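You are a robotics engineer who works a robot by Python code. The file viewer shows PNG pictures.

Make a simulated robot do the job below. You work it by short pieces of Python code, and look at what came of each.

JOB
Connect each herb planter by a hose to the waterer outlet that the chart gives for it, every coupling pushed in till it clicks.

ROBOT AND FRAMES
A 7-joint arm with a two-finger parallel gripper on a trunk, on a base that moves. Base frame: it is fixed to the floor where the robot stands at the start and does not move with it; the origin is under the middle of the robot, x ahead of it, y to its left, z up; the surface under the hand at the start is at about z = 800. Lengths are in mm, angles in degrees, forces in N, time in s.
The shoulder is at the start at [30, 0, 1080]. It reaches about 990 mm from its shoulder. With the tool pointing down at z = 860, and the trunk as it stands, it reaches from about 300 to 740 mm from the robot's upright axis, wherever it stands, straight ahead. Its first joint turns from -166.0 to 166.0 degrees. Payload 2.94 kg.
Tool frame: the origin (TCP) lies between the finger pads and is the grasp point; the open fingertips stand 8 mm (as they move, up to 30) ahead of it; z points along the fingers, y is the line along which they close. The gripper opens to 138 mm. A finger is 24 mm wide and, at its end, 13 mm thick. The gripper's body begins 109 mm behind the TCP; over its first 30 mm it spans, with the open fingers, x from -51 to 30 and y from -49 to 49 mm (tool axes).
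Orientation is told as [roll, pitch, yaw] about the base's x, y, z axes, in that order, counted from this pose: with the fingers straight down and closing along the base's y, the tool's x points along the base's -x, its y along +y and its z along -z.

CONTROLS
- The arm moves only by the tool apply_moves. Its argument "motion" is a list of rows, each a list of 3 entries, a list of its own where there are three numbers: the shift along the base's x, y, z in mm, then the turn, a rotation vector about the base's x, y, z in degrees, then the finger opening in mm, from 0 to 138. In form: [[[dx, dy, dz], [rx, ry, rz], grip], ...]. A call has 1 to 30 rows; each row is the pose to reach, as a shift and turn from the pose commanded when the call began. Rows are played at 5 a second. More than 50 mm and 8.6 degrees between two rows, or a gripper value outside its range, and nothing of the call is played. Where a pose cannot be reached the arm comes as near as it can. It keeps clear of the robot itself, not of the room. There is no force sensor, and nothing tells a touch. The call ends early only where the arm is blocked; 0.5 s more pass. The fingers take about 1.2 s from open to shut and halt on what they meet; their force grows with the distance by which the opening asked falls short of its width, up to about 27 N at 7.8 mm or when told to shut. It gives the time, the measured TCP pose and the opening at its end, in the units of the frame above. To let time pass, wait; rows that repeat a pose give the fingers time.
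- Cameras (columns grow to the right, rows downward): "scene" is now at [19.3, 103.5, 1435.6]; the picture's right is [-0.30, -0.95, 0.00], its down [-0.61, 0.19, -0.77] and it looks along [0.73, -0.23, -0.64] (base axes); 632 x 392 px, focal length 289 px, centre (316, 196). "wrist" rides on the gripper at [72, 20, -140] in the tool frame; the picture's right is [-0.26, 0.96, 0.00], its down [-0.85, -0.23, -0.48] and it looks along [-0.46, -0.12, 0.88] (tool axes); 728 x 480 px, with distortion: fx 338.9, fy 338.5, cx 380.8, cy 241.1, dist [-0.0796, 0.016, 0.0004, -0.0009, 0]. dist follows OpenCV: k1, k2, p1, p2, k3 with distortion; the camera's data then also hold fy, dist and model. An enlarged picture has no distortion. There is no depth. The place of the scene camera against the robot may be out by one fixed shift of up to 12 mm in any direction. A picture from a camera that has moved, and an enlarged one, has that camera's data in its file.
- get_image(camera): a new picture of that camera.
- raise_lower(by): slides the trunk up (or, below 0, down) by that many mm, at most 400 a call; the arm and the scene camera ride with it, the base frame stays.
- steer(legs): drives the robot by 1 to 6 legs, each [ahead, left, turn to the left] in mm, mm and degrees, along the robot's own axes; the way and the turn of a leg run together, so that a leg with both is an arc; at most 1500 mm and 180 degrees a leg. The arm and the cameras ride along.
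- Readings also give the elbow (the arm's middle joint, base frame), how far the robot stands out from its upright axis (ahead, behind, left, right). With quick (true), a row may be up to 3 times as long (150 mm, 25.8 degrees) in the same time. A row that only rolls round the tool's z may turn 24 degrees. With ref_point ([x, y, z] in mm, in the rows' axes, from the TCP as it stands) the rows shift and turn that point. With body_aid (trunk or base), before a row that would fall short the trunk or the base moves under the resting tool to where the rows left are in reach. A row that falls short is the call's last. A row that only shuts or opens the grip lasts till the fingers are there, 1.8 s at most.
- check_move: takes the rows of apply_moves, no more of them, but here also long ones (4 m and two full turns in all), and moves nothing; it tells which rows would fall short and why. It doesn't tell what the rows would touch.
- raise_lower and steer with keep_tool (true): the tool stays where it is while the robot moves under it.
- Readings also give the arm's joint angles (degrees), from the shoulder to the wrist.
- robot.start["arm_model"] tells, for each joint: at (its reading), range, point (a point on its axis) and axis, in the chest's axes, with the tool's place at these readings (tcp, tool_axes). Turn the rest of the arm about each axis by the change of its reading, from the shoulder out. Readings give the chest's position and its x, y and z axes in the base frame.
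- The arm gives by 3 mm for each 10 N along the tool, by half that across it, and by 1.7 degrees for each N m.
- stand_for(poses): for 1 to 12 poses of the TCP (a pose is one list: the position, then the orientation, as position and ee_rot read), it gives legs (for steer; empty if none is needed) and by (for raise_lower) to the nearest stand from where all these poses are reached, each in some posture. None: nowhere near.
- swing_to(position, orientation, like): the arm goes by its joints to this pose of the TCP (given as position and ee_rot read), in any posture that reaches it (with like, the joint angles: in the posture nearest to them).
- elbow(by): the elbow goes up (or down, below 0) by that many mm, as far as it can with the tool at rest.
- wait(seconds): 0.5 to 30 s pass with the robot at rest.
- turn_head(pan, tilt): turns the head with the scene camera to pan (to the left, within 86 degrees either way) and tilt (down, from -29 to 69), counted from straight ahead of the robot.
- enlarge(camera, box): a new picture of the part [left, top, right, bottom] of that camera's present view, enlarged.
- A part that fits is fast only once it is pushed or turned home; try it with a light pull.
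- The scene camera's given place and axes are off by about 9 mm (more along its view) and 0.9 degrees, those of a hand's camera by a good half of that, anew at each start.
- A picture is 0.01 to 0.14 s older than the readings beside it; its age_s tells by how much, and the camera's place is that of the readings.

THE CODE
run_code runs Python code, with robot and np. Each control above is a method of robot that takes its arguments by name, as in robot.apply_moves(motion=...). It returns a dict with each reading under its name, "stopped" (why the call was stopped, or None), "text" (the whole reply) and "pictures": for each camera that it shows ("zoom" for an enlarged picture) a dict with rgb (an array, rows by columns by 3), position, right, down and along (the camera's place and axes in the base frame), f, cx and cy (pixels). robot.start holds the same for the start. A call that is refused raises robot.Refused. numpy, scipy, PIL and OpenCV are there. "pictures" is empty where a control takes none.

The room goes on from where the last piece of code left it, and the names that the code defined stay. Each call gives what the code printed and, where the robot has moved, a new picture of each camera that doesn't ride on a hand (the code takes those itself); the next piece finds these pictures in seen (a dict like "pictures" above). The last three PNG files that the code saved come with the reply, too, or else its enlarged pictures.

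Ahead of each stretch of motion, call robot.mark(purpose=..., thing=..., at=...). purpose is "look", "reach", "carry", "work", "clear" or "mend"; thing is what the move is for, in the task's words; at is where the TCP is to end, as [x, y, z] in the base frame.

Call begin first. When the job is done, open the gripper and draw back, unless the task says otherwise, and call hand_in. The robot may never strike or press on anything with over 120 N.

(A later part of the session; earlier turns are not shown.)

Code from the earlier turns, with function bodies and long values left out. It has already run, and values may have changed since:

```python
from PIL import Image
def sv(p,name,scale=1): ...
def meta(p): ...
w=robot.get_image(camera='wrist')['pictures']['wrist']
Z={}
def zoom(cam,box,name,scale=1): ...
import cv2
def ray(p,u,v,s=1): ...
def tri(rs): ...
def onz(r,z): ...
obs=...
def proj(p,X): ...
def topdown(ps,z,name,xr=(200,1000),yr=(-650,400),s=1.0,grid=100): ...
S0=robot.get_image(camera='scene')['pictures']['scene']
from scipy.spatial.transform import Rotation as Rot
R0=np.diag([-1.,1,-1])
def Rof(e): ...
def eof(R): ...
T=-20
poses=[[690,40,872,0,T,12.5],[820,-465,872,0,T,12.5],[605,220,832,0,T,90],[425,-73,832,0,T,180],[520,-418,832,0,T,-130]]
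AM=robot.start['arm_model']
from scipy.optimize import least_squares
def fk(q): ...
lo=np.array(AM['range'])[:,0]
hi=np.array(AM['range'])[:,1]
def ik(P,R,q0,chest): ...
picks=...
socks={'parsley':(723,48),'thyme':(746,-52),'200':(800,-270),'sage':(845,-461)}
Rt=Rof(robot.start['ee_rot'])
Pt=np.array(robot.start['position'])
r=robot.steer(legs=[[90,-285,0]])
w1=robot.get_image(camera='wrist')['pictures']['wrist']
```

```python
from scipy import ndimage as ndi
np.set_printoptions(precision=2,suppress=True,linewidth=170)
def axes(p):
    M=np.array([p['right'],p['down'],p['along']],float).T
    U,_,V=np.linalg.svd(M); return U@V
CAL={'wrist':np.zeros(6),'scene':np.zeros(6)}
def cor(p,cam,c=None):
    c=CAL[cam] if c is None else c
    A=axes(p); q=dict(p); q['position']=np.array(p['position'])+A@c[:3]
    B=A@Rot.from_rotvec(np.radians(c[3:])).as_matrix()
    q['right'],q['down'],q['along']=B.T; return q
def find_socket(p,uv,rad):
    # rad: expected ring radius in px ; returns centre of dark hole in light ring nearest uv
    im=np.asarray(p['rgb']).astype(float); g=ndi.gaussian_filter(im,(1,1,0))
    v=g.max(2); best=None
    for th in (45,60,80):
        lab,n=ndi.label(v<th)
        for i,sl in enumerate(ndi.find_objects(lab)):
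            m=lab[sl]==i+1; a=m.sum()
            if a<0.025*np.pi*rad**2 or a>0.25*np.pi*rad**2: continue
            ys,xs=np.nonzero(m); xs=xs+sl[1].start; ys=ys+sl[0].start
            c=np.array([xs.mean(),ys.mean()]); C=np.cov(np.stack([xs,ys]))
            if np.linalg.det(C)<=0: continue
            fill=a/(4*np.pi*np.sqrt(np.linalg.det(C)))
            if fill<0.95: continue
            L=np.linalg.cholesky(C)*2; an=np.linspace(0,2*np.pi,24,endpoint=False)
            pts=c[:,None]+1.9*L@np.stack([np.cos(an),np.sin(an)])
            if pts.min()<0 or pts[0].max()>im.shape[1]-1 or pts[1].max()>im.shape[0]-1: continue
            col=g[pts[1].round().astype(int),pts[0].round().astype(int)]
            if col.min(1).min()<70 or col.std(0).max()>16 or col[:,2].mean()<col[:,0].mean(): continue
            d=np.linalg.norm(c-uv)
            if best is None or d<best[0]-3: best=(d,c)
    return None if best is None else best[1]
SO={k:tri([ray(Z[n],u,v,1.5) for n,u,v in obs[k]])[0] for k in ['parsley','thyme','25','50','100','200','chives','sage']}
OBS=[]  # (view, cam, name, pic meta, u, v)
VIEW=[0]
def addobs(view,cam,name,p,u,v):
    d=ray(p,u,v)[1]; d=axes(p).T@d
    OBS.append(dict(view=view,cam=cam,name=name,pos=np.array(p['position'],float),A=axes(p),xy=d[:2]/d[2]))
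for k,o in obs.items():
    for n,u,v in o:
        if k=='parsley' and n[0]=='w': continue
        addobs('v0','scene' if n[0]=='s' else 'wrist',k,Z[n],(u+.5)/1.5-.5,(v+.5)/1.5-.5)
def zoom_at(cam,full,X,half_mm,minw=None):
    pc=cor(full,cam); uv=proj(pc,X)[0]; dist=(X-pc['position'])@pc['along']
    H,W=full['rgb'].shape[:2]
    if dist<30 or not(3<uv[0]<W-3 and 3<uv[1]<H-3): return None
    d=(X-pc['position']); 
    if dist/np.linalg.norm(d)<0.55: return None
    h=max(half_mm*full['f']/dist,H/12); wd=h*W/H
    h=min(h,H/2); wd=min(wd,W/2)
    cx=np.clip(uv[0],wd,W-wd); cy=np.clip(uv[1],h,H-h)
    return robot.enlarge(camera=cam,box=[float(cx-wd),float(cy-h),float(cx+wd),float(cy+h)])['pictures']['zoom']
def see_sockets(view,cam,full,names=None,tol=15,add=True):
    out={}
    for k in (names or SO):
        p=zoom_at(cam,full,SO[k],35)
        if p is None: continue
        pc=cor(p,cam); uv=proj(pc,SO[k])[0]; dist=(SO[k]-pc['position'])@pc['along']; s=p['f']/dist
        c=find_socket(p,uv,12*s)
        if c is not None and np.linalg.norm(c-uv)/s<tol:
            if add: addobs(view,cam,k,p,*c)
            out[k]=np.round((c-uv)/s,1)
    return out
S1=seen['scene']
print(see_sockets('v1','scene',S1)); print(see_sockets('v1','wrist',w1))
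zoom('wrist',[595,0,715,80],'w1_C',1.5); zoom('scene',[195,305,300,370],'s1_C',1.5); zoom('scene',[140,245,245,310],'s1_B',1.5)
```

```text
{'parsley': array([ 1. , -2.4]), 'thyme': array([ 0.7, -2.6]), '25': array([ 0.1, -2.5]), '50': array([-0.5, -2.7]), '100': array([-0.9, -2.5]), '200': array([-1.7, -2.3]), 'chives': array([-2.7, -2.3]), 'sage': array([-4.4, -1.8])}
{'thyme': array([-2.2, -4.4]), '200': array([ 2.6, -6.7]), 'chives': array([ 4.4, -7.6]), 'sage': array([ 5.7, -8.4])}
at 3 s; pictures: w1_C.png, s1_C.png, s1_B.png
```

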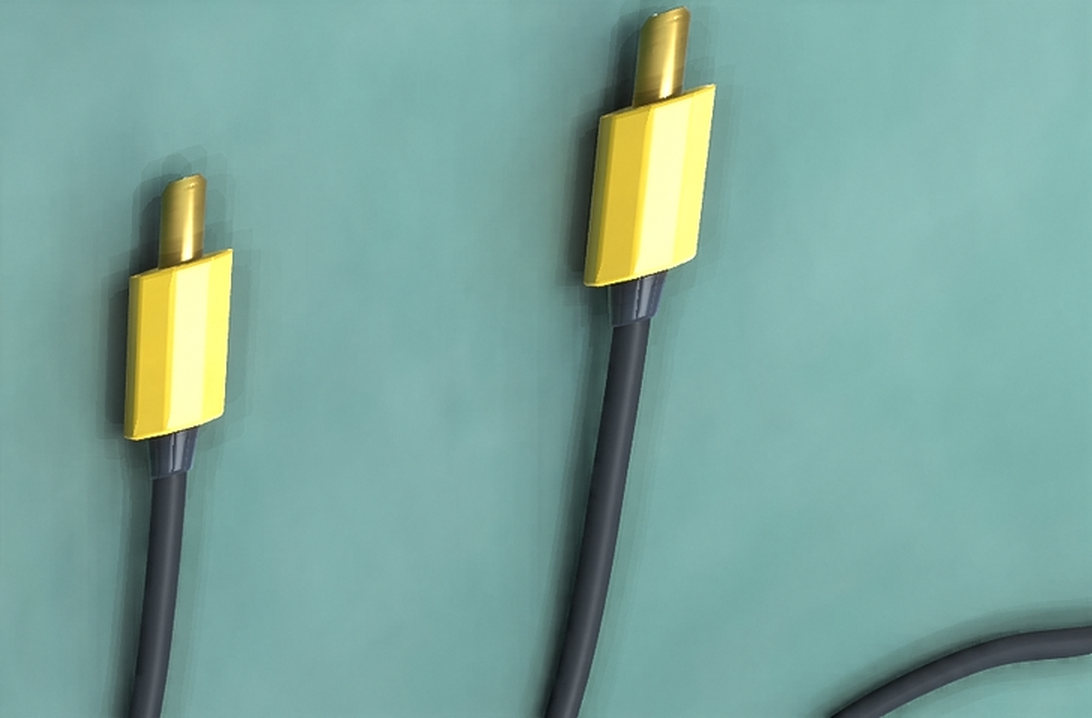

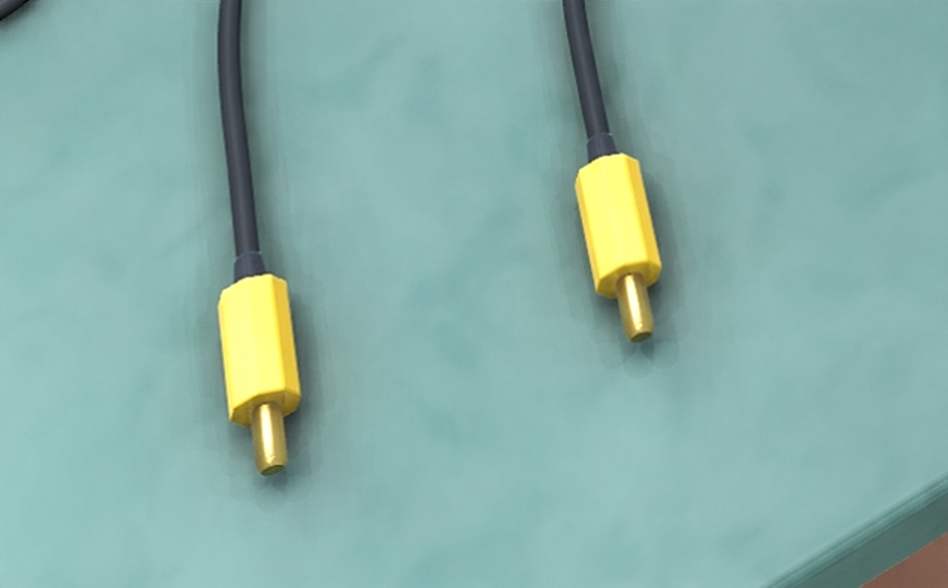

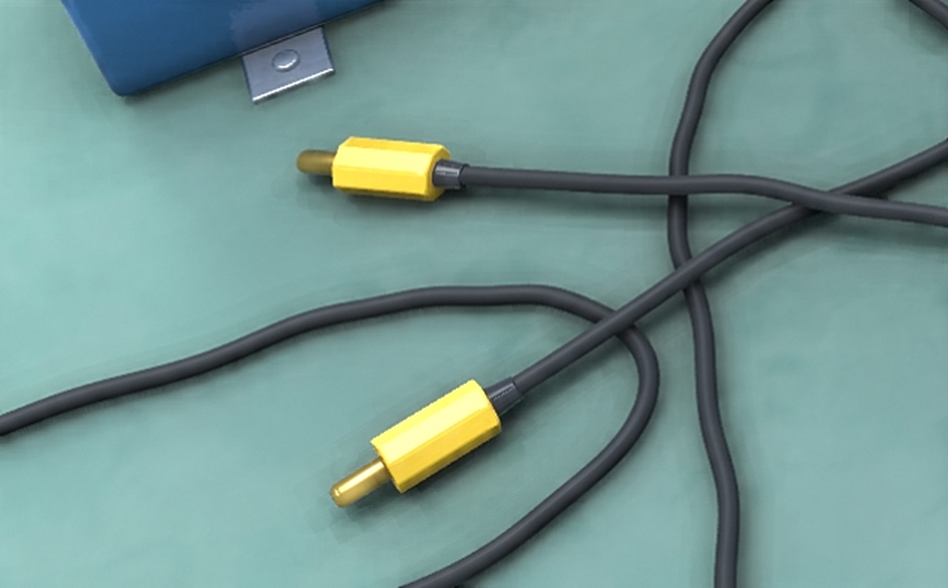

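```python
def add15(view,cam,name,n,u,v): addobs(view,cam,name,Z[n],(u+.5)/1.5-.5,(v+.5)/1.5-.5)
add15('v1','wrist','C1tip','w1_C',667,9); add15('v1','wrist','C2tip','w1_C',186,176)
add15('v1','wrist','C1boot','w1_C',630,320); add15('v1','wrist','C2boot','w1_C',170,472)
add15('v1','scene','C1tip','s1_C',272,469); add15('v1','scene','C2tip','s1_C',641,337)
add15('v1','scene','C1boot','s1_C',247,259); add15('v1','scene','C2boot','s1_C',599,139)
PT={}
VOFF={}
def BA(verbose=True,sig_view=0.5,sig_rot=0.08,extra=None):
    names=sorted({o['name'] for o in OBS}); views=sorted({(o['view'],o['cam']) for o in OBS})
    for n in names:
        if n not in PT:
            PT[n]=tri([(o['pos'],(lambda d:d/np.linalg.norm(d))(o['A']@np.r_[o['xy'],1])) for o in OBS if o['name']==n])[0]
    ni={n:i for i,n in enumerate(names)}; vi={v:i for i,v in enumerate(views)}
    I=np.array([ni[o['name']] for o in OBS]); V=np.array([vi[(o['view'],o['cam'])] for o in OBS]); Cw=np.array([o['cam']=='wrist' for o in OBS])
    POS=np.array([o['pos'] for o in OBS]); AA=np.array([o['A'] for o in OBS]); XY=np.array([o['xy'] for o in OBS])
    x0=np.r_[CAL['wrist'],CAL['scene'],np.concatenate([PT[n] for n in names]),np.concatenate([VOFF.get(v,np.zeros(6)) for v in views])]
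    N=len(names)
    def f(x,raw=False):
        P=x[12:12+3*N].reshape(-1,3); O=x[12+3*N:].reshape(-1,6)
        c=np.where(Cw[:,None],x[:6],x[6:12])+O[V]
        Xc=np.einsum('nji,nj->ni',AA,P[I]-POS)-c[:,:3]
        Xc=Rot.from_rotvec(np.radians(c[:,3:])).inv().apply(Xc)
        e=Xc[:,:2]-XY*Xc[:,2:]
        if raw: return e
        sg=0.08+0.0004*Xc[:,2:]
        zs=np.array([P[ni[k],2] for k in SO])
        r=[(e/sg).ravel(), x[:3]/[3,3,5], x[3:6]/0.4, x[6:9]/[9,9,11], x[9:12]/0.7,(O/([sig_view]*3+[sig_rot]*3)).ravel(),(zs-zs.mean())/0.3]
        if extra: r.append(extra(x,P,ni))
        return np.concatenate(r)
    s=least_squares(f,x0,loss='soft_l1',f_scale=2.5); x=s.x
    CAL['wrist']=x[:6].copy(); CAL['scene']=x[6:12].copy()
    for n in names: PT[n]=x[12+3*ni[n]:15+3*ni[n]].copy()
    for v in views: VOFF[v]=x[12+3*N+6*vi[v]:18+3*N+6*vi[v]].copy()
    for k in SO: SO[k]=PT[k].copy()
    sd=np.sqrt(np.diag(np.linalg.inv(s.jac.T@s.jac)))
    if verbose:
        print('wrist',x[:6],'sd',sd[:6]); print('scene',x[6:12],'sd',sd[6:12])
        for n in names: print(n,PT[n],sd[12+3*ni[n]:15+3*ni[n]])
        e=f(x,True); print('res rms',np.sqrt((e**2).mean()),'max',np.abs(e).max(),OBS[np.abs(e).max(1).argmax()]['name'])
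        for v in views[-6:]: print(v,VOFF[v])
    return s
BA();
```

```text
wrist [-0.88  0.18  1.77 -0.01  0.37  0.28] sd [2.9  2.87 4.65 0.31 0.19 0.18]
scene [-8.03 -0.41 -9.78 -0.27  0.7   0.13] sd [3.36 4.12 4.59 0.33 0.18 0.21]
100 [ 782.23 -224.43  853.26] [4.93 3.35 5.73]
200 [ 792.15 -268.41  853.24] [4.92 3.34 5.72]
25 [ 762.69 -136.88  853.25] [4.93 3.36 5.72]
50 [ 772.33 -180.71  853.24] [4.93 3.35 5.72]
C1boot [438.6  -69.91 814.65] [4.86 3.3  4.97]
C1tip [388.45 -71.58 814.99] [4.86 3.3  4.88]
C2boot [ 441.99 -154.52  815.16] [4.84 3.25 4.92]
C2tip [ 391.87 -155.46  814.9 ] [4.83 3.26 4.85]
chives [ 811.17 -353.48  853.25] [4.95 3.37 5.72]
parsley [721.13  48.34 853.25] [4.98 3.47 5.72]
sage [ 833.66 -453.75  853.31] [5.03 3.44 5.73]
sc_chi [ 802.01 -355.7   811.94] [5.36 3.46 5.98]
sc_sage [ 823.45 -455.48  812.83] [5.57 3.65 6.11]
sc_thyme [734.02 -53.97 812.21] [5.13 3.42 5.78]
sc_wat [ 768.32 -204.97  811.51] [5.19 3.38 5.85]
thyme [743.67 -51.8  853.18] [4.91 3.42 5.72]
res rms 0.1397354885552405 max 0.6443301593764943 C1boot
('v0', 'scene') [ 0.13  0.04 -0.04 -0.01  0.02 -0.02]
('v0', 'wrist') [ 0.04  0.07 -0.13 -0.06  0.05 -0.06]
('v1', 'scene') [-0.16 -0.04  0.02  0.   -0.01  0.02]
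('v1', 'wrist') [-0.07 -0.07  0.15  0.06 -0.03  0.07]
at 3 s; pictures: none, as the robot has not moved
```

```python
DIM=dict(AF=17.,L=30.,r=3.5,PL=15.)
def plugR(yaw,pitch=0,roll=0): return Rot.from_euler('xyz',[roll,-pitch,yaw],degrees=True).as_matrix()  # pitch>0: pin up
def plug_pts(c,R,D=None):
    D=D or DIM
    a=np.radians(22.5+45*np.arange(8)); rr=D['AF']/2/np.cos(np.radians(22.5))
    body=np.array([[x,rr*np.cos(t),rr*np.sin(t)] for x in(-D['L']/2,D['L']/2) for t in a])
    b=np.linspace(0,2*np.pi,24,endpoint=False); x1=D['L']/2+D['PL']
    pin=np.array([[x,r*np.cos(t),r*np.sin(t)] for x,r in((D['L']/2,D['r']),(x1-1.2,D['r']),(x1,D['r']-1.0)) for t in b])
    return body@R.T+c, pin@R.T+c
def hull(uv): return uv[cv2.convexHull(uv.astype(np.float32),returnPoints=False)[:,0]]
def sdist(poly,Q):
    a=poly; b=np.roll(poly,-1,0); e=b-a
    t=np.clip(((Q[:,None]-a)*e).sum(2)/((e*e).sum(1)+1e-9),0,1)
    d=np.linalg.norm(Q[:,None]-a-t[...,None]*e,axis=2).min(1)
    cr=e[:,0]*(Q[:,None,1]-a[:,1])-e[:,1]*(Q[:,None,0]-a[:,0])
    ins=(cr>=0).all(1)|(cr<=0).all(1)
    return np.where(ins,-d,d)
def warm(p):
    im=ndi.gaussian_filter(np.asarray(p['rgb']).astype(float),(0.8,0.8,0))
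    R,G,B=im.transpose(2,0,1)
    return ((R-B)/(R+B+20)>0.06)&(R>0.85*G)
def contour(p,cam,c,R,grow=8):
    pc=cor(p,cam); b,pn=plug_pts(c,R); s=p['f']/((c-pc['position'])@pc['along'])
    m=ndi.binary_fill_holes(ndi.binary_closing(warm(p),iterations=2)); lab,n=ndi.label(m)
    roi=np.zeros(m.shape,np.uint8); cv2.fillConvexPoly(roi,hull(proj(pc,np.r_[b,pn])).astype(np.int32),1)
    cnt=np.bincount(lab[roi>0],minlength=n+1); cnt[0]=0
    m=lab==cnt.argmax()
    cs=max(cv2.findContours(m.astype(np.uint8),cv2.RETR_EXTERNAL,cv2.CHAIN_APPROX_NONE)[0],key=len)[:,0].astype(float)
    H,W=m.shape; cs=cs[(cs[:,0]>1)&(cs[:,1]>1)&(cs[:,0]<W-2)&(cs[:,1]<H-2)]
    return cs[::max(1,len(cs)//150)]+0.5,s
def sil_res(pc,Q,s,c,R,D=None):
    b,pn=plug_pts(c,R,D)
    return (np.minimum(sdist(hull(proj(pc,b)),Q),sdist(hull(proj(pc,pn)),Q))+0.5)/s
def overlay(p,cam,c,R,name=None,Q=None,scale=1):
    pc=cor(p,cam); im=np.ascontiguousarray(np.asarray(p['rgb']).astype(np.uint8)); 
    im=cv2.resize(im,None,fx=scale,fy=scale,interpolation=cv2.INTER_CUBIC)
    for X in plug_pts(c,R): cv2.polylines(im,[((hull(proj(pc,X))*scale-0.5)*16).astype(np.int32)],True,(255,0,0),1,cv2.LINE_AA,4)
    if Q is not None:
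        for q in Q: cv2.circle(im,(int(q[0]*scale),int(q[1]*scale)),1,(0,0,255),-1)
    if name: Image.fromarray(im).save(name)
    return im
c0=np.array([418.,-70.5,815]); 
vs=[(Z['s_C'],'scene'),(Z['w_C'],'wrist'),(Z['s1_C'],'scene'),(Z['w1_C'],'wrist')]
for c0 in (np.array([418.,-70.5,815]),np.array([421.,-155,815])):
    data=[(cor(p,cam),)+contour(p,cam,c0,plugR(181)) for p,cam in vs]
    def f(x):
        D=dict(AF=x[6],L=x[7],r=x[8],PL=x[9])
        return np.concatenate([sil_res(pc,Q,s,x[:3],plugR(*x[3:6]),D) for pc,Q,s in data])
    s=least_squares(f,np.r_[c0,181,0,0,17,30,3.5,15],loss='soft_l1',f_scale=0.3,diff_step=None); print(s.x,np.std(s.fun))
```

```text
[416.35 -70.59 814.06 182.13   1.28  -4.57  15.25  28.13   3.52  13.46] 0.47090770033026075
[ 419.72 -155.02  814.28  181.35    1.02    8.58   15.4    28.1     3.52   13.45] 0.49005356538352024
at 3 s; pictures: none, as the robot has not moved
```

```python
DIM=dict(AF=15.3,L=28.1,r=3.5,PL=13.5)
ims=[overlay(p,cam,s.x[:3],plugR(*s.x[3:6]),Q=d[1]) for (p,cam),d in zip(vs,data)]
def crop(im,uv,h=110):
    im=np.pad(im,((h,h),(h,h),(0,0))); u,v=int(uv[0])+h,int(uv[1])+h; return cv2.resize(im[v-h:v+h,u-h:u+h],None,fx=2,fy=2,interpolation=cv2.INTER_CUBIC)
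cs=[crop(im,proj(d[0],s.x[:3])[0]) for im,d in zip(ims,data)]
Image.fromarray(np.vstack([np.hstack(cs[:2]),np.hstack(cs[2:])])).save('ov.png')
ZP=814.3
def fit_table(cam,full,c,yaw,name=None,free_z=False,half=40):
    c=np.array([c[0],c[1],ZP]) if len(c)==2 else np.array(c,float)
    p=zoom_at(cam,full,c,half); pc=cor(p,cam); Q,s=contour(p,cam,c,plugR(yaw))
    m=onz(ray(pc,*Q.mean(0)),c[2]); best=None
    for ro in (0,22):
        x0=np.r_[m[:2]-3*plugR(yaw)[:2,0],c[2],yaw,0,ro]
        f=lambda x:np.r_[sil_res(pc,Q,s,x[:3],plugR(*x[3:])),(x[2]-c[2])/(30 if free_z else 0.05),x[4]/4]
        r=least_squares(f,x0,loss='soft_l1',f_scale=0.3)
        if best is None or r.cost<best.cost: best=r
    x=best.x; x[5]=(x[5]+22.5)%45-22.5
    im=overlay(p,cam,x[:3],plugR(*x[3:]),name,Q)
    return x,float(np.std(best.fun)),im
PL={}
for k,(x,y,yaw) in dict(B1=(662,20,70),B2=(566,0,115),A1=(604,232,90),A2=(520,230,90),C1=(416,-71,182),C2=(420,-155,181),D1=(455,-348,-143),D2=(517,-418,-130)).items():
    x,e,im=fit_table('scene',S1,(x,y),yaw); PL[k]=x; print(k,x,round(e,2))
```

```text
B1 [657.56  14.26 814.3   64.07  -2.92 -12.36] 0.98
B2 [562.13   0.03 814.3  118.36   6.19 -15.92] 0.22
A1 [602.27 229.77 814.3   86.6   -1.99   6.79] 1.04
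A2 [518.06 227.25 814.3   86.5   -2.5   11.89] 1.25
C1 [416.02 -71.21 814.3  182.36   1.73  22.23] 0.16
C2 [ 419.4  -155.43  814.3   181.36    2.14  -20.5 ] 0.14
D1 [ 453.29 -348.41  814.3  -144.52    2.35   12.48] 0.21
D2 [ 514.68 -418.19  814.3  -136.28    4.21   15.86] 0.22
at 3 s; pictures: ov.png
```

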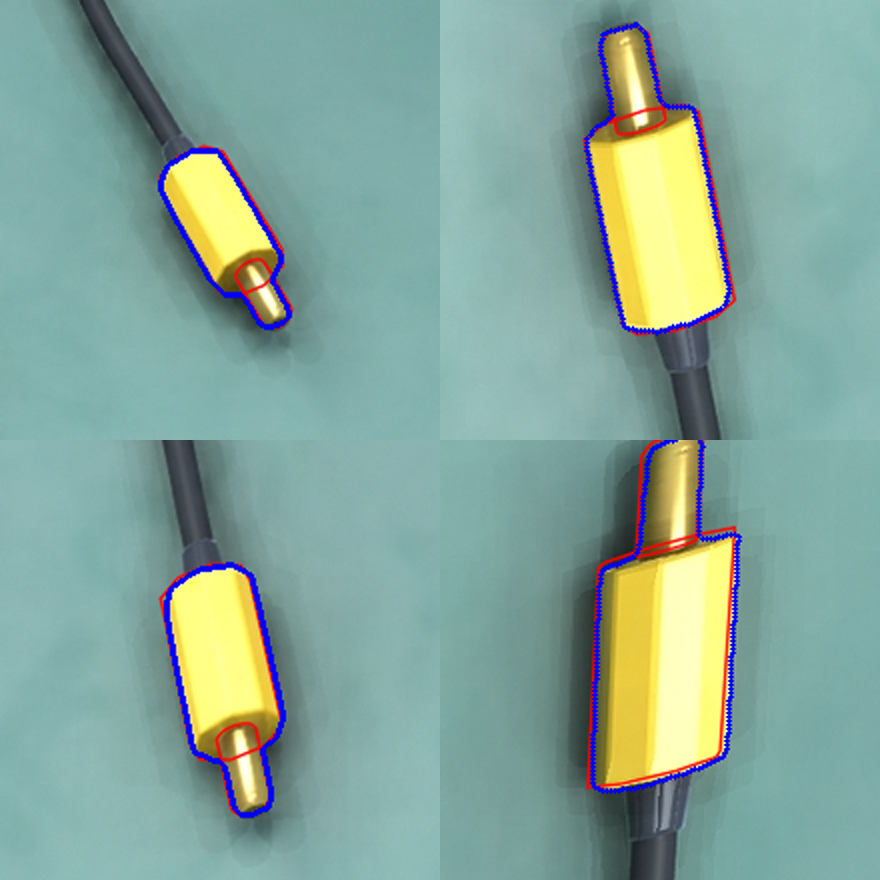

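```python
TILT=12.
def Rh(yaw,tilt=None): return Rof([0,-(TILT if tilt is None else tilt),yaw])
CMD=dict(P=np.array([442.7,-532.3,1250.4]),R=Rof([0,0,0.2]),g=138.)
LAST={}
def plan(wps,vmax=44.,wmax=8.2,blend=0.35,gmax=25.,ease=True,minrows=1):
    # wps: list of (P,yawtilt R,grip); smooth rounded path from the commanded pose
    Ps=[CMD['P']]+[np.array(w[0],float) for w in wps]; Rs=[CMD['R']]+[w[1] for w in wps]; gs=[CMD['g']]+[w[2] for w in wps]
    cost=[max(np.linalg.norm(Ps[i+1]-Ps[i])/vmax,np.degrees(Rot.from_matrix(Rs[i+1]@Rs[i].T).magnitude())/wmax,abs(gs[i+1]-gs[i])/gmax,1e-3) for i in range(len(wps))]
    t=np.r_[0,np.cumsum(cost)]
    rv=[Rot.from_matrix(Rs[i+1]@Rs[i].T).as_rotvec() for i in range(len(wps))]
    def prog(s):
        # progress of each segment, with overlap at the corners
        out=[]
        for i in range(len(wps)):
            b0=0 if i==0 else blend*min(cost[i-1],cost[i],5); b1=0 if i==len(wps)-1 else blend*min(cost[i],cost[i+1],5)
            def ramp(x,b): return max(x,0) if b==0 or abs(x)>=b else (x+b)**2/(4*b)
            out.append((ramp(s-t[i],b0)-ramp(s-t[i+1],b1))/cost[i])
        return out
    def at(s):
        a=prog(s); P=Ps[0]+sum(a[i]*(Ps[i+1]-Ps[i]) for i in range(len(a))); g=gs[0]+sum(a[i]*(gs[i+1]-gs[i]) for i in range(len(a)))
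        R=Rs[0]
        for i in range(len(a)): R=Rot.from_rotvec(a[i]*rv[i]).as_matrix()@R
        return P,R,g
    n=max(minrows,int(np.ceil(t[-1]+(1.4 if ease and t[-1]>2 else 0))))
    wgt=np.ones(n)
    if ease and n>=4: wgt[0]=0.5; wgt[-1]=0.35; wgt[-2]=0.75
    return [at(s) for s in np.cumsum(wgt)/wgt.sum()*t[-1]]
def rows_of(poses): return [[[float(v) for v in P-CMD['P']],[float(v) for v in np.degrees(Rot.from_matrix(R@CMD['R'].T).as_rotvec())],float(np.clip(g,0,138))] for P,R,g in poses]
def play(poses,quiet=False):
    assert len(poses)<=30,len(poses)
    r=robot.apply_moves(motion=rows_of(poses)); P,R,g=poses[-1]
    CMD.update(P=P.copy(),R=R.copy(),g=g); LAST['r']=r
    dp=np.array(r['position'])-P; dr=np.degrees(Rot.from_matrix(Rof(r['ee_rot'])@R.T).as_rotvec())
    if not quiet: print('t',r['time_s'],'rows',len(poses),'pos',r['position'],'rot',r['ee_rot'],'open',r['opening'],'| off',dp,dr,'| q',r['joint angles'],'stopped',r['stopped'])
    if r['stopped']: print(r['text']); raise RuntimeError('stopped')
    return r
def check(poses): print(robot.check_move(motion=rows_of(poses))['text'])
def wrist(name='w.png'):
    p=robot.get_image(camera='wrist')['pictures']['wrist']
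    if name: sv(p,name)
    return p
G=np.array([1.5,0,25.])   # wanted place of the coupling's centre in the tool frame
x=PL['B1']; R=Rh(x[3]); Pg=x[:3]-R@G
hover=Pg-R[:,2]*70
ps=plan([(hover-R[:,2]*110,R,50),(hover,R,40)]); print(len(ps)); check(ps)
robot.mark(purpose='reach',thing='hose coupling',at=Pg.tolist())
play(ps); w2=wrist()
```

```text
18
every row is in reach
t 7.1 rows 18 pos [650.5, -1.6, 905.4] rot [-0.1, -11.9, 64.1] open 40.3 | off [ 0.94  0.59 -2.14] [-0.13 -0.04  0.01] | q [1.5, 44.0, 39.4, 87.1, -25.7, 48.8, -21.2] stopped None
at 7 s; pictures: scene, w.png
```

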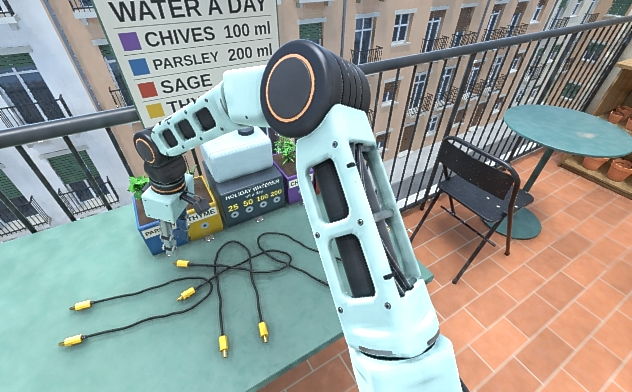

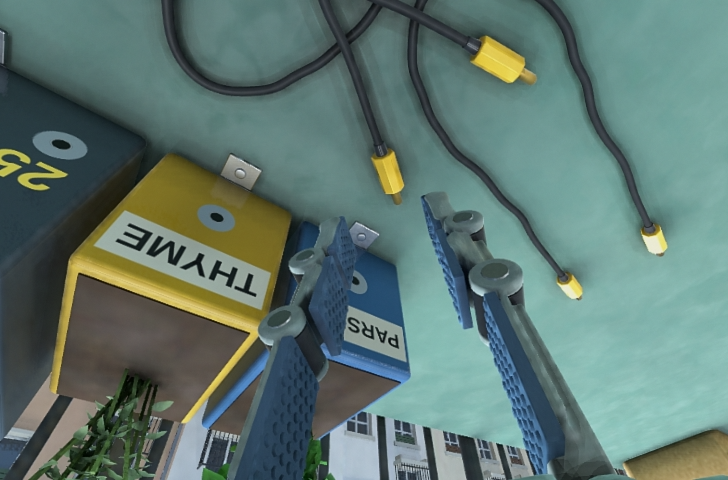

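```python
print(see_sockets('v2','wrist',w2))
zoom('wrist',[325,135,465,255],'w2_f',1.5)
zoom('wrist',[460,20,550,100],'w2_B2',1.2)
zoom('wrist',[200,140,290,200],'w2_tab',1)
print(meta(w2)); r=LAST['r']; print(Rof(r['ee_rot']).T@(w2['position']-np.array(r['position'])), CMD['R'].T@(w2['position']-CMD['P']))
print(r['text'])
```

```text
{'thyme': array([ 4.7, -3.2]), '25': array([ 4.6, -3.5])}
{'position': array([ 588.5,  -82.8, 1026.6]), 'right': array([-0.76,  0.65,  0.05]), 'down': array([0.53, 0.56, 0.64]), 'along': array([ 0.39,  0.51, -0.77]), 'f': 338.9, 'cx': 380.8, 'cy': 241.1, 'fy': 338.5, 'dist': array([-0.08,  0.02,  0.  , -0.  ,  0.  ]), 'model': 'radial', 'age_s': 0.046}
[  72.98   20.06 -139.28] [  72.28   19.66 -137.09]
time_s: 7.1
position: [650.5, -1.6, 905.4]
ee_rot: [-0.1, -11.9, 64.1]
opening: 40.3
joint angles: [1.5, 44.0, 39.4, 87.1, -25.7, 48.8, -21.2]
elbow: [390.3, -272.1, 1320.4]
joints allow a turn about the tool's z of: [240.0, -170.0]
trunk travel left (down, up): [-300.0, 154.0]
robot x, y, heading: [89.2, -282.9, 0.3]
stands out: [605.0, 283.0, 310.0, 283.0]
chest position: [91.0, -283.4, 1080.1]
chest axes: [[1.0, 0.0033, 0.0002], [-0.0033, 1.0, 0.0], [-0.0002, 0.0, 1.0]]
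head pan, tilt: [-17.6, 39.8]
at 7 s; pictures: w2_f.png, w2_B2.png, w2_tab.png
```

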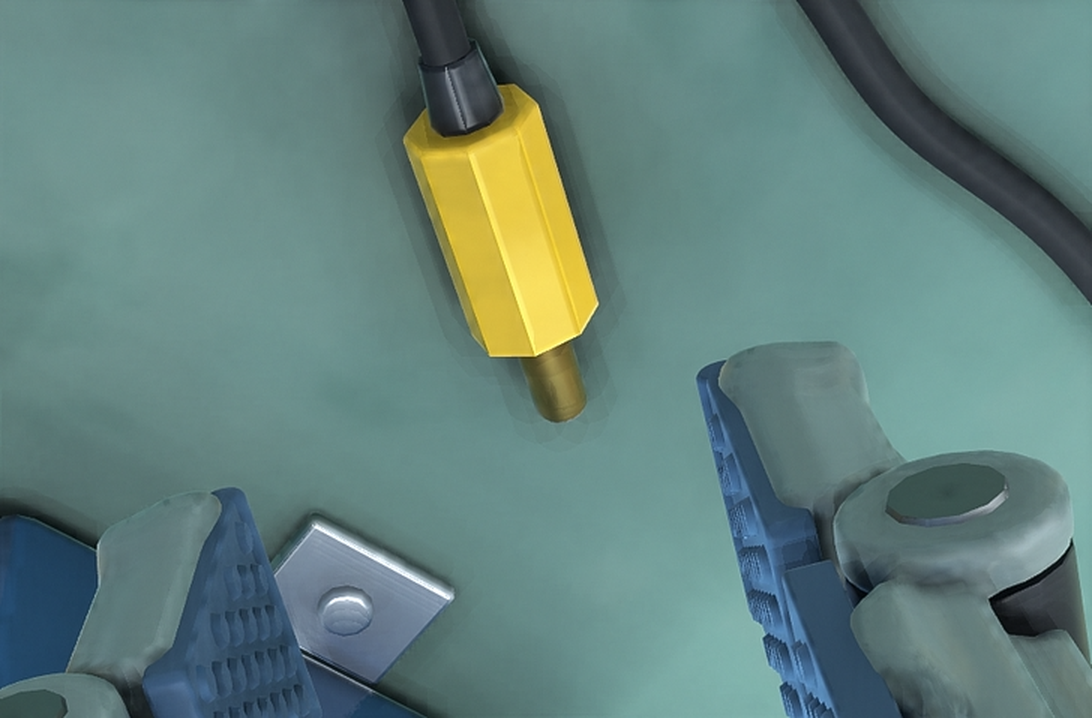

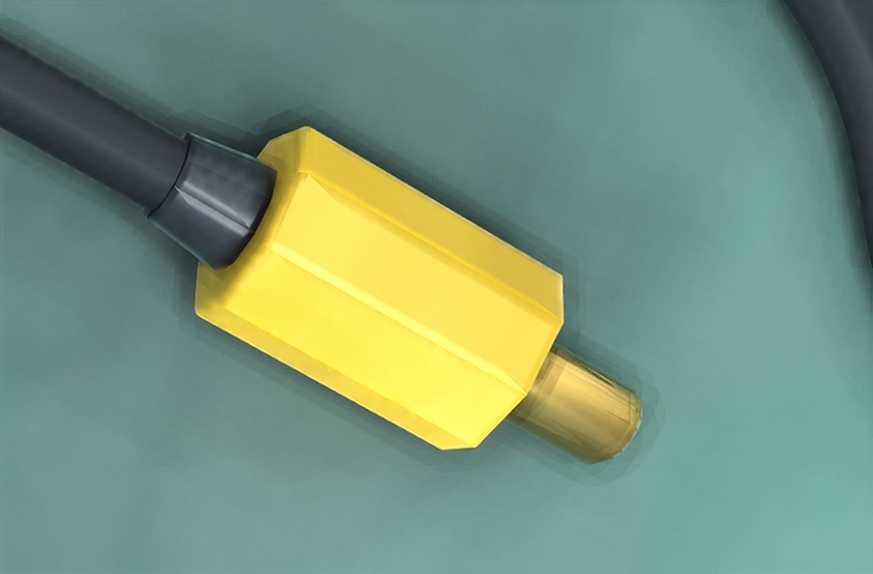

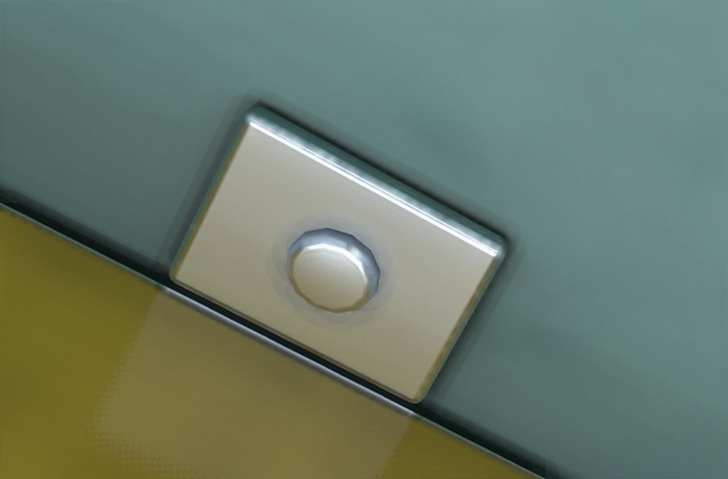

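```python
addobs('v2','wrist','sc_thyme',Z['w2_tab'],332,272)
BA(False); print(CAL)
def see_plug(view,cam,full,k,add=True):
    x,e,im=fit_table(cam,full,PL[k][:3],PL[k][3],half=22 if cam=='wrist' else 40)
    if add and e<0.4:
        pc=cor(full,cam); Xc=axes(pc).T@(x[:3]-pc['position'])
        OBS.append(dict(view=view,cam=cam,name=k+'c',pos=np.array(full['position'],float),A=axes(full),xy=Xc[:2]/Xc[2]))
    return x,e,im
ims=[]
for k in ['B1','B2','A1','A2']:
    x,e,im=see_plug('v2','wrist',w2,k,add=False); print(k,x,e); ims.append(cv2.resize(im,(546,360)))
Image.fromarray(np.vstack([np.hstack(ims[:2]),np.hstack(ims[2:])])).save('ov.png')
S2=seen['scene']; ims=[]
for k in ['B1','B2','A1','A2']:
    x,e,im=see_plug('v2','scene',S2,k,add=False); print(k,x,e); ims.append(im[96:296,166:466].repeat(2,0).repeat(2,1))
Image.fromarray(np.vstack([np.hstack(ims[:2]),np.hstack(ims[2:])])).save('ov2.png')
```

```text
{'wrist': array([-3.24, -1.06,  0.56,  0.24,  0.27,  0.2 ]), 'scene': array([ -5.6 ,  -0.54, -11.66,  -0.5 ,   0.78,   0.02])}
B1 [651.44  12.37 814.3   65.92  -3.34   4.05] 1.0551878928951264
B2 [556.1   -1.18 814.3  114.73  -0.08 -10.77] 0.7774674905425653
A1 [597.48 227.29 814.3   91.44  -3.89  -6.75] 1.9566733785154558
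A2 [514.19 226.27 814.3   93.79  -7.2   20.61] 3.1522904289589304
B1 [651.57  11.33 814.3   63.83  -3.38 -12.02] 1.0144888325984451
B2 [556.56  -2.86 814.3  117.83   5.47 -15.24] 0.2231667487408558
A1 [596.35 226.45 814.3   86.75  -2.43   6.87] 1.0445262445260448
A2 [512.66 224.05 814.3   87.15  -2.41  11.91] 1.2497002734759146
at 7 s; pictures: ov.png, ov2.png
```

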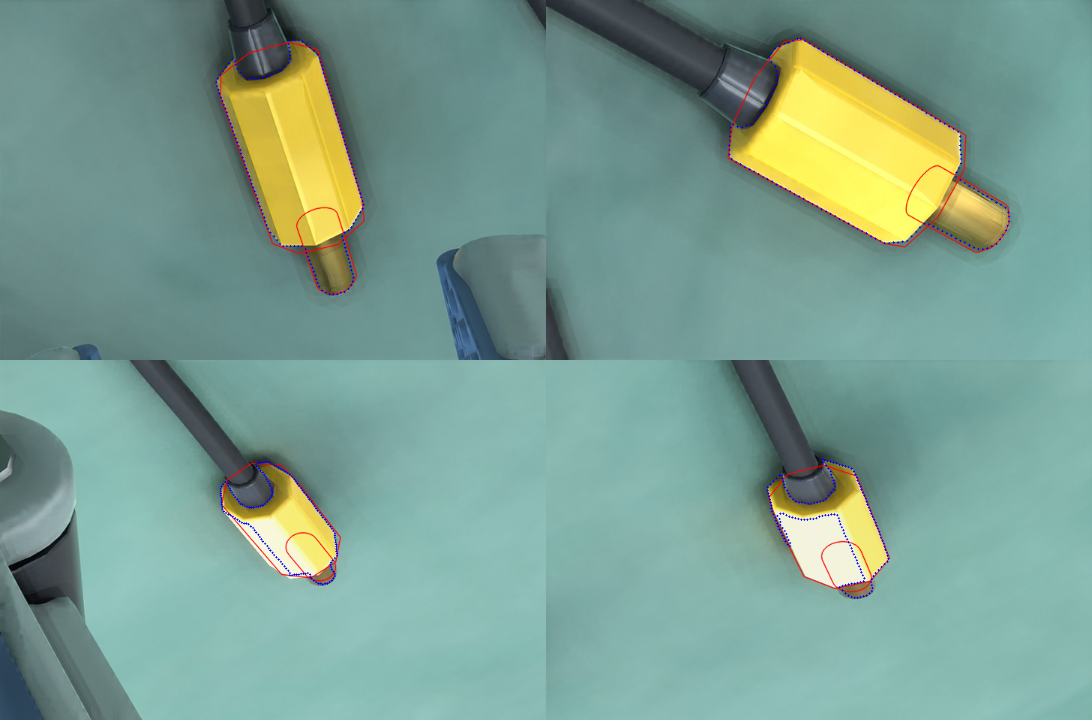

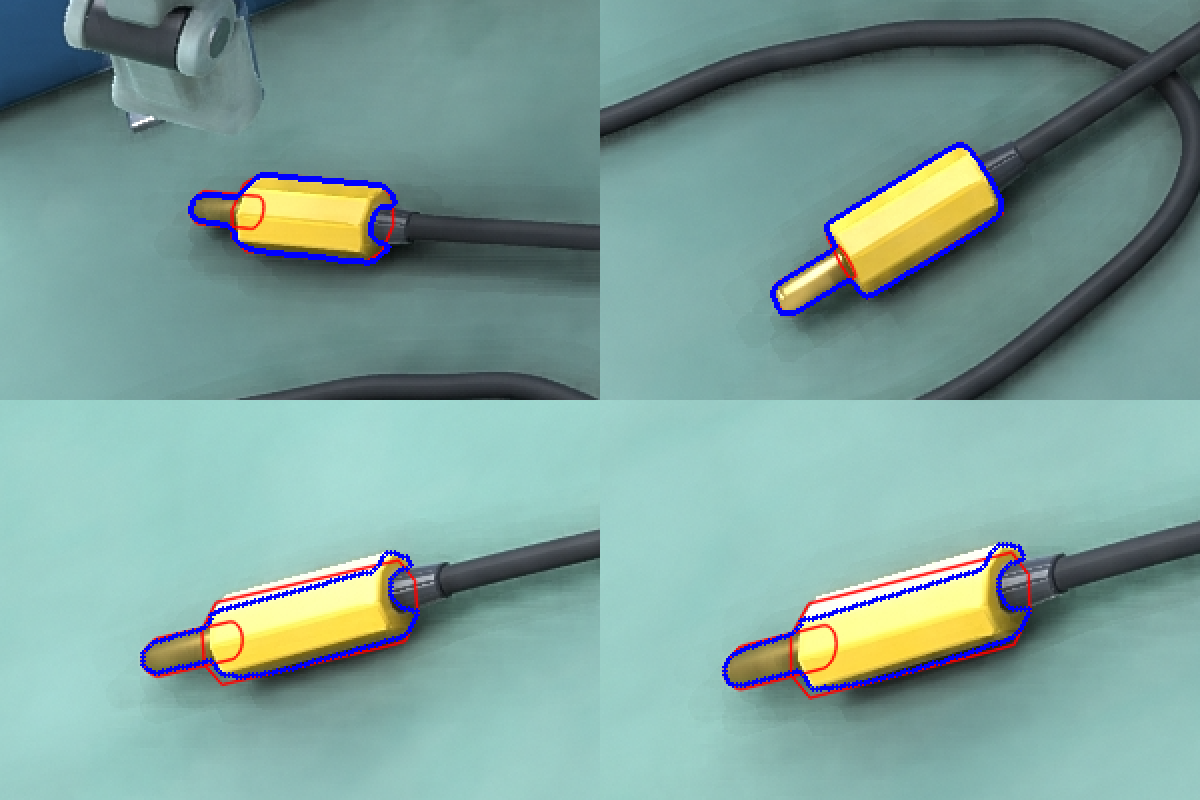

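```python
def warm(p):
    im=ndi.gaussian_filter(np.asarray(p['rgb']).astype(float),(0.8,0.8,0))
    R,G_,B=im.transpose(2,0,1)
    return (((R-B)/(R+B+20)>0.08)&(R>0.85*G_))|((R>205)&(R>0.92*G_)&(R>=B))
def boot_pts(c,R):
    b=np.linspace(0,2*np.pi,16,endpoint=False)
    return np.array([[x,r*np.cos(t),r*np.sin(t)] for x,r in((-DIM['L']/2,4.6),(-DIM['L']/2-14,4)) for t in b])@R.T+c
def keepmask(pc,Q,s,c,R): return sdist(hull(proj(pc,boot_pts(c,R))),Q)/s>1.2
def fit_table(cam,full,c,yaw,name=None,free_z=False,half=40):
    c=np.array([c[0],c[1],ZP]) if len(c)==2 else np.array(c,float)
    p=zoom_at(cam,full,c,half); pc=cor(p,cam); Q0,s=contour(p,cam,c,plugR(yaw))
    m=onz(ray(pc,*Q0.mean(0)),c[2]); best=None
    def mk(Q): return lambda x:np.r_[sil_res(pc,Q,s,x[:3],plugR(*x[3:])),(x[2]-c[2])/(30 if free_z else 0.05),x[4]/3]
    x=least_squares(mk(Q0),np.r_[m[:2]-3*plugR(yaw)[:2,0],c[2],yaw,0,10],loss='soft_l1',f_scale=0.3).x
    Q=Q0[keepmask(pc,Q0,s,x[:3],plugR(*x[3:]))]
    for ro in (-15,0,15):
        r=least_squares(mk(Q),np.r_[x[:5],ro],loss='soft_l1',f_scale=0.2)
        if best is None or r.cost<best.cost: best=r
    x=best.x; x[5]=(x[5]+22.5)%45-22.5
    im=overlay(p,cam,x[:3],plugR(*x[3:]),name,Q); LAST['fit']=(pc,Q,s)
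    return x,float(np.std(best.fun)),im
data=[];xs=[]
for cam,full,k in [('wrist',w2,'B1'),('wrist',w2,'B2'),('wrist',w2,'A2'),('scene',S2,'C1'),('scene',S2,'B2'),('scene',S2,'A2')]:
    x,e,im=see_plug('v2',cam,full,k,add=False); data.append(LAST['fit']); xs.append(x); print(k,x,e)
def f(y):
    D=dict(AF=y[0],L=28.,r=y[1],PL=y[2]); X=y[3:].reshape(-1,6)
    return np.concatenate([np.r_[sil_res(pc,Q,s,x[:3],plugR(*x[3:]),D),x[4]/2] for (pc,Q,s),x in zip(data,X)])
s=least_squares(f,np.r_[15,3.3,14,np.concatenate(xs)],loss='soft_l1',f_scale=0.2); print(s.x[:3],np.std(s.fun)); print(s.x[3:].reshape(-1,6))
```

```text
B1 [651.19  11.46 814.3   66.24  -0.38 -11.93] 0.16377233647089215
B2 [556.29  -1.59 814.3  114.68   0.95  -9.97] 0.18439599413524904
A2 [514.19 224.77 814.3   92.45  -2.24  19.73] 0.24088838737200044
C1 [410.9  -73.83 814.3  182.56   2.73  21.88] 0.16451536534673422
B2 [556.55  -2.8  814.3  116.52   3.8  -15.23] 0.21788243265229354
A2 [513.7  223.46 814.3   90.51  -0.87 -19.71] 0.24889080288780183
[15.69  3.35 13.84] 0.18427311356394904
[[653.07  14.53 808.06  66.36   1.27 -12.84]
 [555.49   0.36 809.57 114.8    2.82  -9.87]
 [510.35 240.26 803.67  91.56   0.96  22.94]
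 [416.4  -72.06 802.95 182.26   0.78  24.1 ]
 [554.02  -3.89 817.87 116.46   3.76 -17.21]
 [522.07 231.63 801.47  91.27   0.29 -20.93]]
at 7 s; pictures: 069_zoom.png, 070_zoom.png, 071_zoom.png
```

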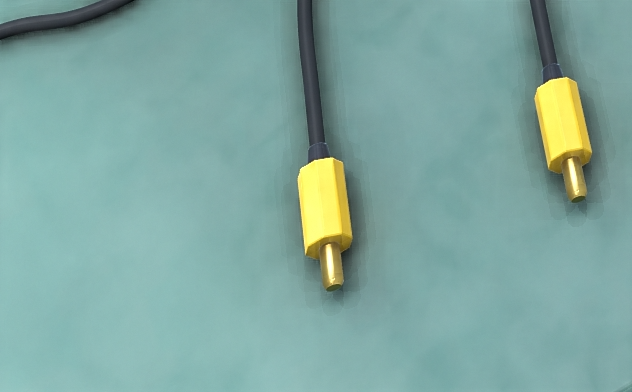

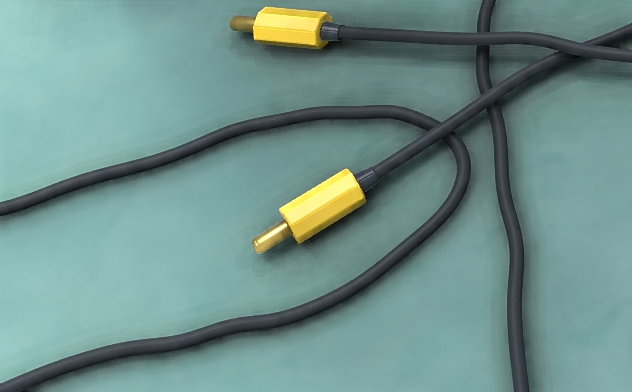

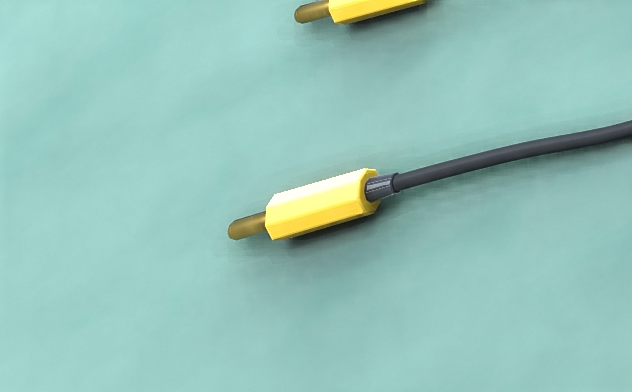

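```python
DIM=dict(AF=15.3,L=27.6,r=3.27,PL=13.6)
for k in ['B1','B2','A1','A2']:
    x,e,im=see_plug('v2','wrist',w2,k); PL[k]=x; print('w',k,x,round(e,2))
for k in ['B1','B2','A1','A2','C1','C2']:
    x,e,im=see_plug('v1','scene',S2,k); print('s',k,x,round(e,2))
    if k[0]=='C': PL[k]=x
OBS[:]=[o for o in OBS if o['name'] not in('C1c','C2c')]
BA()
PAIRS=[(robot.start,w),(dict(position=[443.3,-532.9,1251.5],ee_rot=[0,0,0.2]),w1),(LAST['r'],w2)]
def mount():
    Ms=Rot.from_matrix([Rof(r['ee_rot']).T@axes(p) for r,p in PAIRS]); ts=np.array([Rof(r['ee_rot']).T@(p['position']-np.array(r['position'])) for r,p in PAIRS])
    return Ms.mean().as_matrix(),ts
MR,ts=mount(); print(ts, np.round(MR.T,4).tolist()); MT=np.array([72.,20,-140])
def toolpose(p):
    R=axes(p)@MR.T; return np.array(p['position'])-R@MT,R
def tray(p,u,v,s=1):
    P,R=toolpose(p); o,d=ray(cor(p,'wrist'),u,v,s); return R.T@(o-P),R.T@d
def onax(r,i,val): o,d=r; return o+d*(val-o[i])/d[i]
for n,u,v in [('fR0',518,98),('fR0',662,365),('fL0',299,122),('fL0',315,422)]: print(n,onax(tray(Z[n],u,v,1.5),2,8),onax(tray(Z[n],u,v,1.5),2,3))
for u,v in [(240,489),(697,372)]: print([onax(tray(Z['w2_f'],u,v,1.5),2,z) for z in (22,26,30)])
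print(toolpose(w2)[0])
Image.fromarray(im).save('ov.png')
```

```text
w B1 [651.25  11.59 814.3   66.29   0.35 -11.98] 0.11
w B2 [556.26  -1.54 814.3  114.78   2.4  -10.6 ] 0.13
w A1 [597.91 226.83 814.3   91.42  -0.98 -14.79] 0.22
w A2 [514.2  224.71 814.3   92.1   -1.28  19.74] 0.21
s B1 [651.35  10.82 814.3   66.01  -0.41 -13.27] 0.24
s B2 [556.41  -2.59 814.3  116.82   4.31 -16.14] 0.2
s A1 [597.52 225.99 814.3   91.12   0.12 -17.54] 0.19
s A2 [513.68 223.52 814.3   91.37   0.46 -19.24] 0.2
s C1 [410.86 -73.82 814.3  182.3    1.07  22.25] 0.19
s C2 [ 414.3  -158.03  814.3   181.31    1.43  -19.29] 0.19
wrist [-3.04 -1.18  0.41  0.24  0.27  0.19] sd [1.67 2.26 3.14 0.13 0.11 0.15]
scene [ -5.87  -0.99 -11.92  -0.54   0.8    0.01] sd [2.09 3.92 2.21 0.19 0.15 0.14]
100 [ 776.6  -226.63  852.11] [1.95 1.84 3.88]
200 [ 786.51 -270.57  852.08] [1.96 1.88 3.87]
25 [ 757.04 -139.23  852.12] [1.84 1.7  3.86]
50 [ 766.71 -182.95  852.08] [1.91 1.79 3.88]
A1c [597.55 226.64 814.36] [1.54 1.5  3.84]
A2c [513.87 224.34 814.38] [1.41 1.4  3.81]
B1c [650.79  11.21 815.07] [1.57 1.51 3.89]
B2c [556.14  -1.95 814.97] [1.37 1.36 3.81]
C1boot [433.21 -72.3  814.93] [1.26 1.34 3.89]
C1tip [383.1  -73.97 815.51] [1.19 1.32 3.9 ]
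C2boot [ 436.6  -156.85  815.51] [1.32 1.37 3.9 ]
C2tip [ 386.54 -157.79  815.49] [1.26 1.35 3.92]
chives [ 805.5  -355.55  852.09] [2.09 1.99 3.88]
parsley [715.57  45.9  852.09] [1.9  1.62 3.87]
sage [ 827.95 -455.69  852.17] [2.27 2.15 3.88]
sc_chi [ 796.09 -357.78  810.93] [2.66 2.11 4.21]
sc_sage [ 817.43 -457.41  811.9 ] [3.06 2.44 4.35]
sc_thyme [728.65 -56.31 810.84] [1.78 1.66 3.94]
sc_wat [ 762.53 -207.24  810.41] [2.22 1.81 4.08]
thyme [738.01 -54.23 852.01] [1.76 1.68 3.86]
res rms 0.13137520060960925 max 0.6536796167732177 C1boot
('v0', 'scene') [ 0.16  0.03 -0.03 -0.    0.02 -0.02]
('v0', 'wrist') [-0.02  0.05 -0.24 -0.06  0.03 -0.04]
('v1', 'scene') [-0.18 -0.04  0.01 -0.01 -0.02  0.02]
('v1', 'wrist') [ 0.   -0.1   0.21  0.07 -0.03  0.08]
('v2', 'wrist') [-0.06  0.01  0.03 -0.    0.01 -0.03]
[[  71.7    19.86 -140.23]
 [  72.53   20.95 -138.6 ]
 [  72.98   20.06 -139.28]] [[-0.2625, 0.9649, -0.0003], [-0.8488, -0.2311, -0.4756], [-0.459, -0.1246, 0.8797]]
fR0 [  6.08 -72.42   8.  ] [  8.38 -69.37   3.  ]
fR0 [-18.95 -72.51   8.  ] [-15.81 -69.46   3.  ]
fL0 [ 5.92 73.41  8.  ] [ 8.22 71.5   3.  ]
fL0 [-19.52  73.33   8.  ] [-16.35  71.42   3.  ]
[array([  9.45, -19.26,  22.  ]), array([  7.86, -20.17,  26.  ]), array([  6.27, -21.07,  30.  ])]
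[array([ 9.46, 21.73, 22.  ]), array([ 7.86, 21.84, 26.  ]), array([ 6.27, 21.95, 30.  ])]
[650.19  -2.38 904.49]
at 7 s; pictures: ov.png
```

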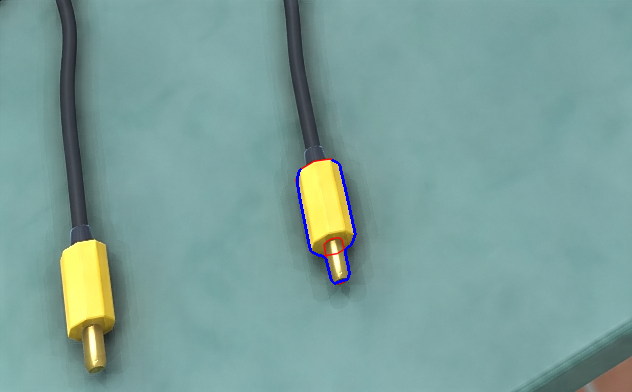

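```python
def camxy(p,u,v,s=1):
    d=axes(p).T@ray(p,u,v,s)[1]; return d[:2]/d[2]
FC=[(camxy(Z[n],u,v,1.5),np.array(X,float)) for n,u,v,X in [('fR0',518,98,(12,-70,7.5)),('fR0',662,365,(-12,-70,7.5)),('fL0',299,122,(12,70,7.5)),('fL0',315,422,(-12,70,7.5))]]
def fing(x,P,ni):
    out=[]
    for xy,X in FC:
        Xc=Rot.from_rotvec(np.radians(x[3:6])).inv().apply(MR.T@(X-MT)-x[:3]); out.append((Xc[:2]-xy*Xc[2])/0.7)
    return np.concatenate(out)
s=BA(extra=fing); print(s.fun[-8:])
for n,u,v in [('fR0',518,98),('fR0',662,365),('fL0',299,122),('fL0',315,422)]: print(n,onax(tray(Z[n],u,v,1.5),2,8))
for u,v in [(240,489),(697,372)]: print([onax(tray(Z['w2_f'],u,v,1.5),2,z) for z in (24,27,30)])
ZP=np.mean([PT[k+'c'][2] for k in('B1','B2')]); print(ZP)
x,e,im=fit_table('wrist',w2,PT['B1c'],66,'ov.png',half=22); PL['B1']=x; print(x,e)
```

```text
wrist [-4.56 -6.38  4.14  0.18  0.19  0.33] sd [0.46 0.48 0.74 0.12 0.09 0.11]
scene [-4.91  4.74 -9.78 -0.49  0.89  0.14] sd [1.69 2.77 1.07 0.18 0.13 0.12]
100 [ 775.69 -228.88  846.06] [1.24 0.8  1.23]
200 [ 785.45 -272.9   846.06] [1.24 0.79 1.21]
25 [ 756.33 -141.19  846.04] [1.09 0.77 1.18]
50 [ 765.9  -185.11  846.04] [1.2  0.79 1.23]
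A1c [597.9  225.77 807.94] [0.93 1.03 1.17]
A2c [514.01 223.66 807.94] [0.89 0.97 1.14]
B1c [650.78   9.77 808.38] [0.84 0.82 1.28]
B2c [555.84  -3.19 808.24] [0.73 0.7  1.1 ]
C1boot [432.19 -73.37 808.51] [0.75 0.75 1.4 ]
C1tip [382.01 -74.9  809.03] [0.72 0.78 1.44]
C2boot [ 435.32 -158.04  809.16] [0.78 0.69 1.43]
C2tip [ 385.18 -158.83  809.09] [0.75 0.73 1.48]
chives [ 804.25 -358.06  846.07] [1.38 0.82 1.22]
parsley [715.34  44.23 846.05] [1.21 0.89 1.22]
sage [ 826.49 -458.44  846.13] [1.57 0.9  1.23]
sc_chi [ 795.18 -360.4   804.57] [2.11 1.04 2.01]
sc_sage [ 816.49 -460.4   805.35] [2.55 1.37 2.28]
sc_thyme [728.29 -58.19 804.66] [1.14 0.8  1.47]
sc_wat [ 761.77 -209.42  804.23] [1.64 0.83 1.74]
thyme [737.5  -56.19 845.98] [1.04 0.8  1.21]
res rms 0.1328422141603638 max 0.6365389234790939 C1boot
('v0', 'scene') [ 0.05  0.    0.04  0.01  0.01 -0.01]
('v0', 'wrist') [ 0.08  0.27  0.13 -0.1   0.05 -0.02]
('v1', 'scene') [-0.06  0.01 -0.06 -0.01  0.    0.01]
('v1', 'wrist') [-0.23 -0.03  0.02  0.06 -0.05  0.1 ]
('v2', 'wrist') [ 0.3   0.01  0.01  0.01  0.03 -0.04]
[-0.4   0.22 -0.19  0.15 -0.14 -0.52  0.03 -1.  ]
fR0 [ 11.87 -69.95   8.  ]
fR0 [-12.22 -70.12   8.  ]
fL0 [11.36 70.26  8.  ]
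fL0 [-13.11  70.13   8.  ]
[array([ 13.96, -19.4 ,  24.  ]), array([ 12.76, -20.08,  27.  ]), array([ 11.56, -20.77,  30.  ])]
[array([13.85, 20.66, 24.  ]), array([12.65, 20.74, 27.  ]), array([11.46, 20.81, 30.  ])]
808.3074339243282
[651.08   9.45 808.37  66.17   0.13 -11.89] 0.09682548352885526
at 7 s; pictures: ov.png
```

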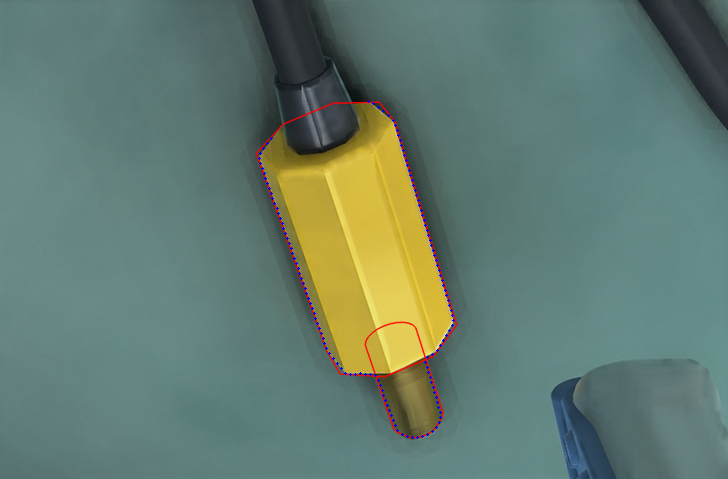

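```python
G=np.array([-3,0,26.5])
def goal(Pd,Rd,p):
    # command that brings the real tool (as in picture p) to Pd,Rd
    Pa,Ra=toolpose(p); return CMD['P']+(Pd-Pa), Rd@Ra.T@CMD['R']
def descend(k,p,g=28):
    x=PL[k]; Rd=Rh(x[3]); Pd=x[:3]-Rd@G; Pc,Rc=goal(Pd,Rd,p)
    robot.mark(purpose='reach',thing='hose coupling',at=Pd.tolist())
    return plan([(Pc-Rc[:,2]*25,Rc,g+4),(Pc,Rc,g)],vmax=25),Pd
ps,Pd=descend('B1',w2); play(ps); w3=wrist(); print(Pd,toolpose(w3)[0])
x,e,im=fit_table('wrist',w3,PL['B1'][:3],PL['B1'][3],'ov.png',half=25); P,R=toolpose(w3); print(x,e,R.T@(x[:3]-P))
zoom('scene',[150,235,215,280],'s',1.5)
```

```text
t 8.6 rows 5 pos [648.5, 1.0, 837.5] rot [0.1, -12.1, 66.2] open 28.4 | off [ 1.46 -0.92  0.78] [-0.   -0.    0.01] | q [-0.4, 49.8, 36.3, 88.8, -28.8, 41.5, -21.8] stopped None
[647.67   1.73 833.67] [647.47   2.46 836.72]
[650.37  11.39 808.37  66.36  -0.16 -11.87] 0.14029179657758442 [-3.14  0.89 29.68]
at 9 s; pictures: scene, w.png, ov.png, s.png
```

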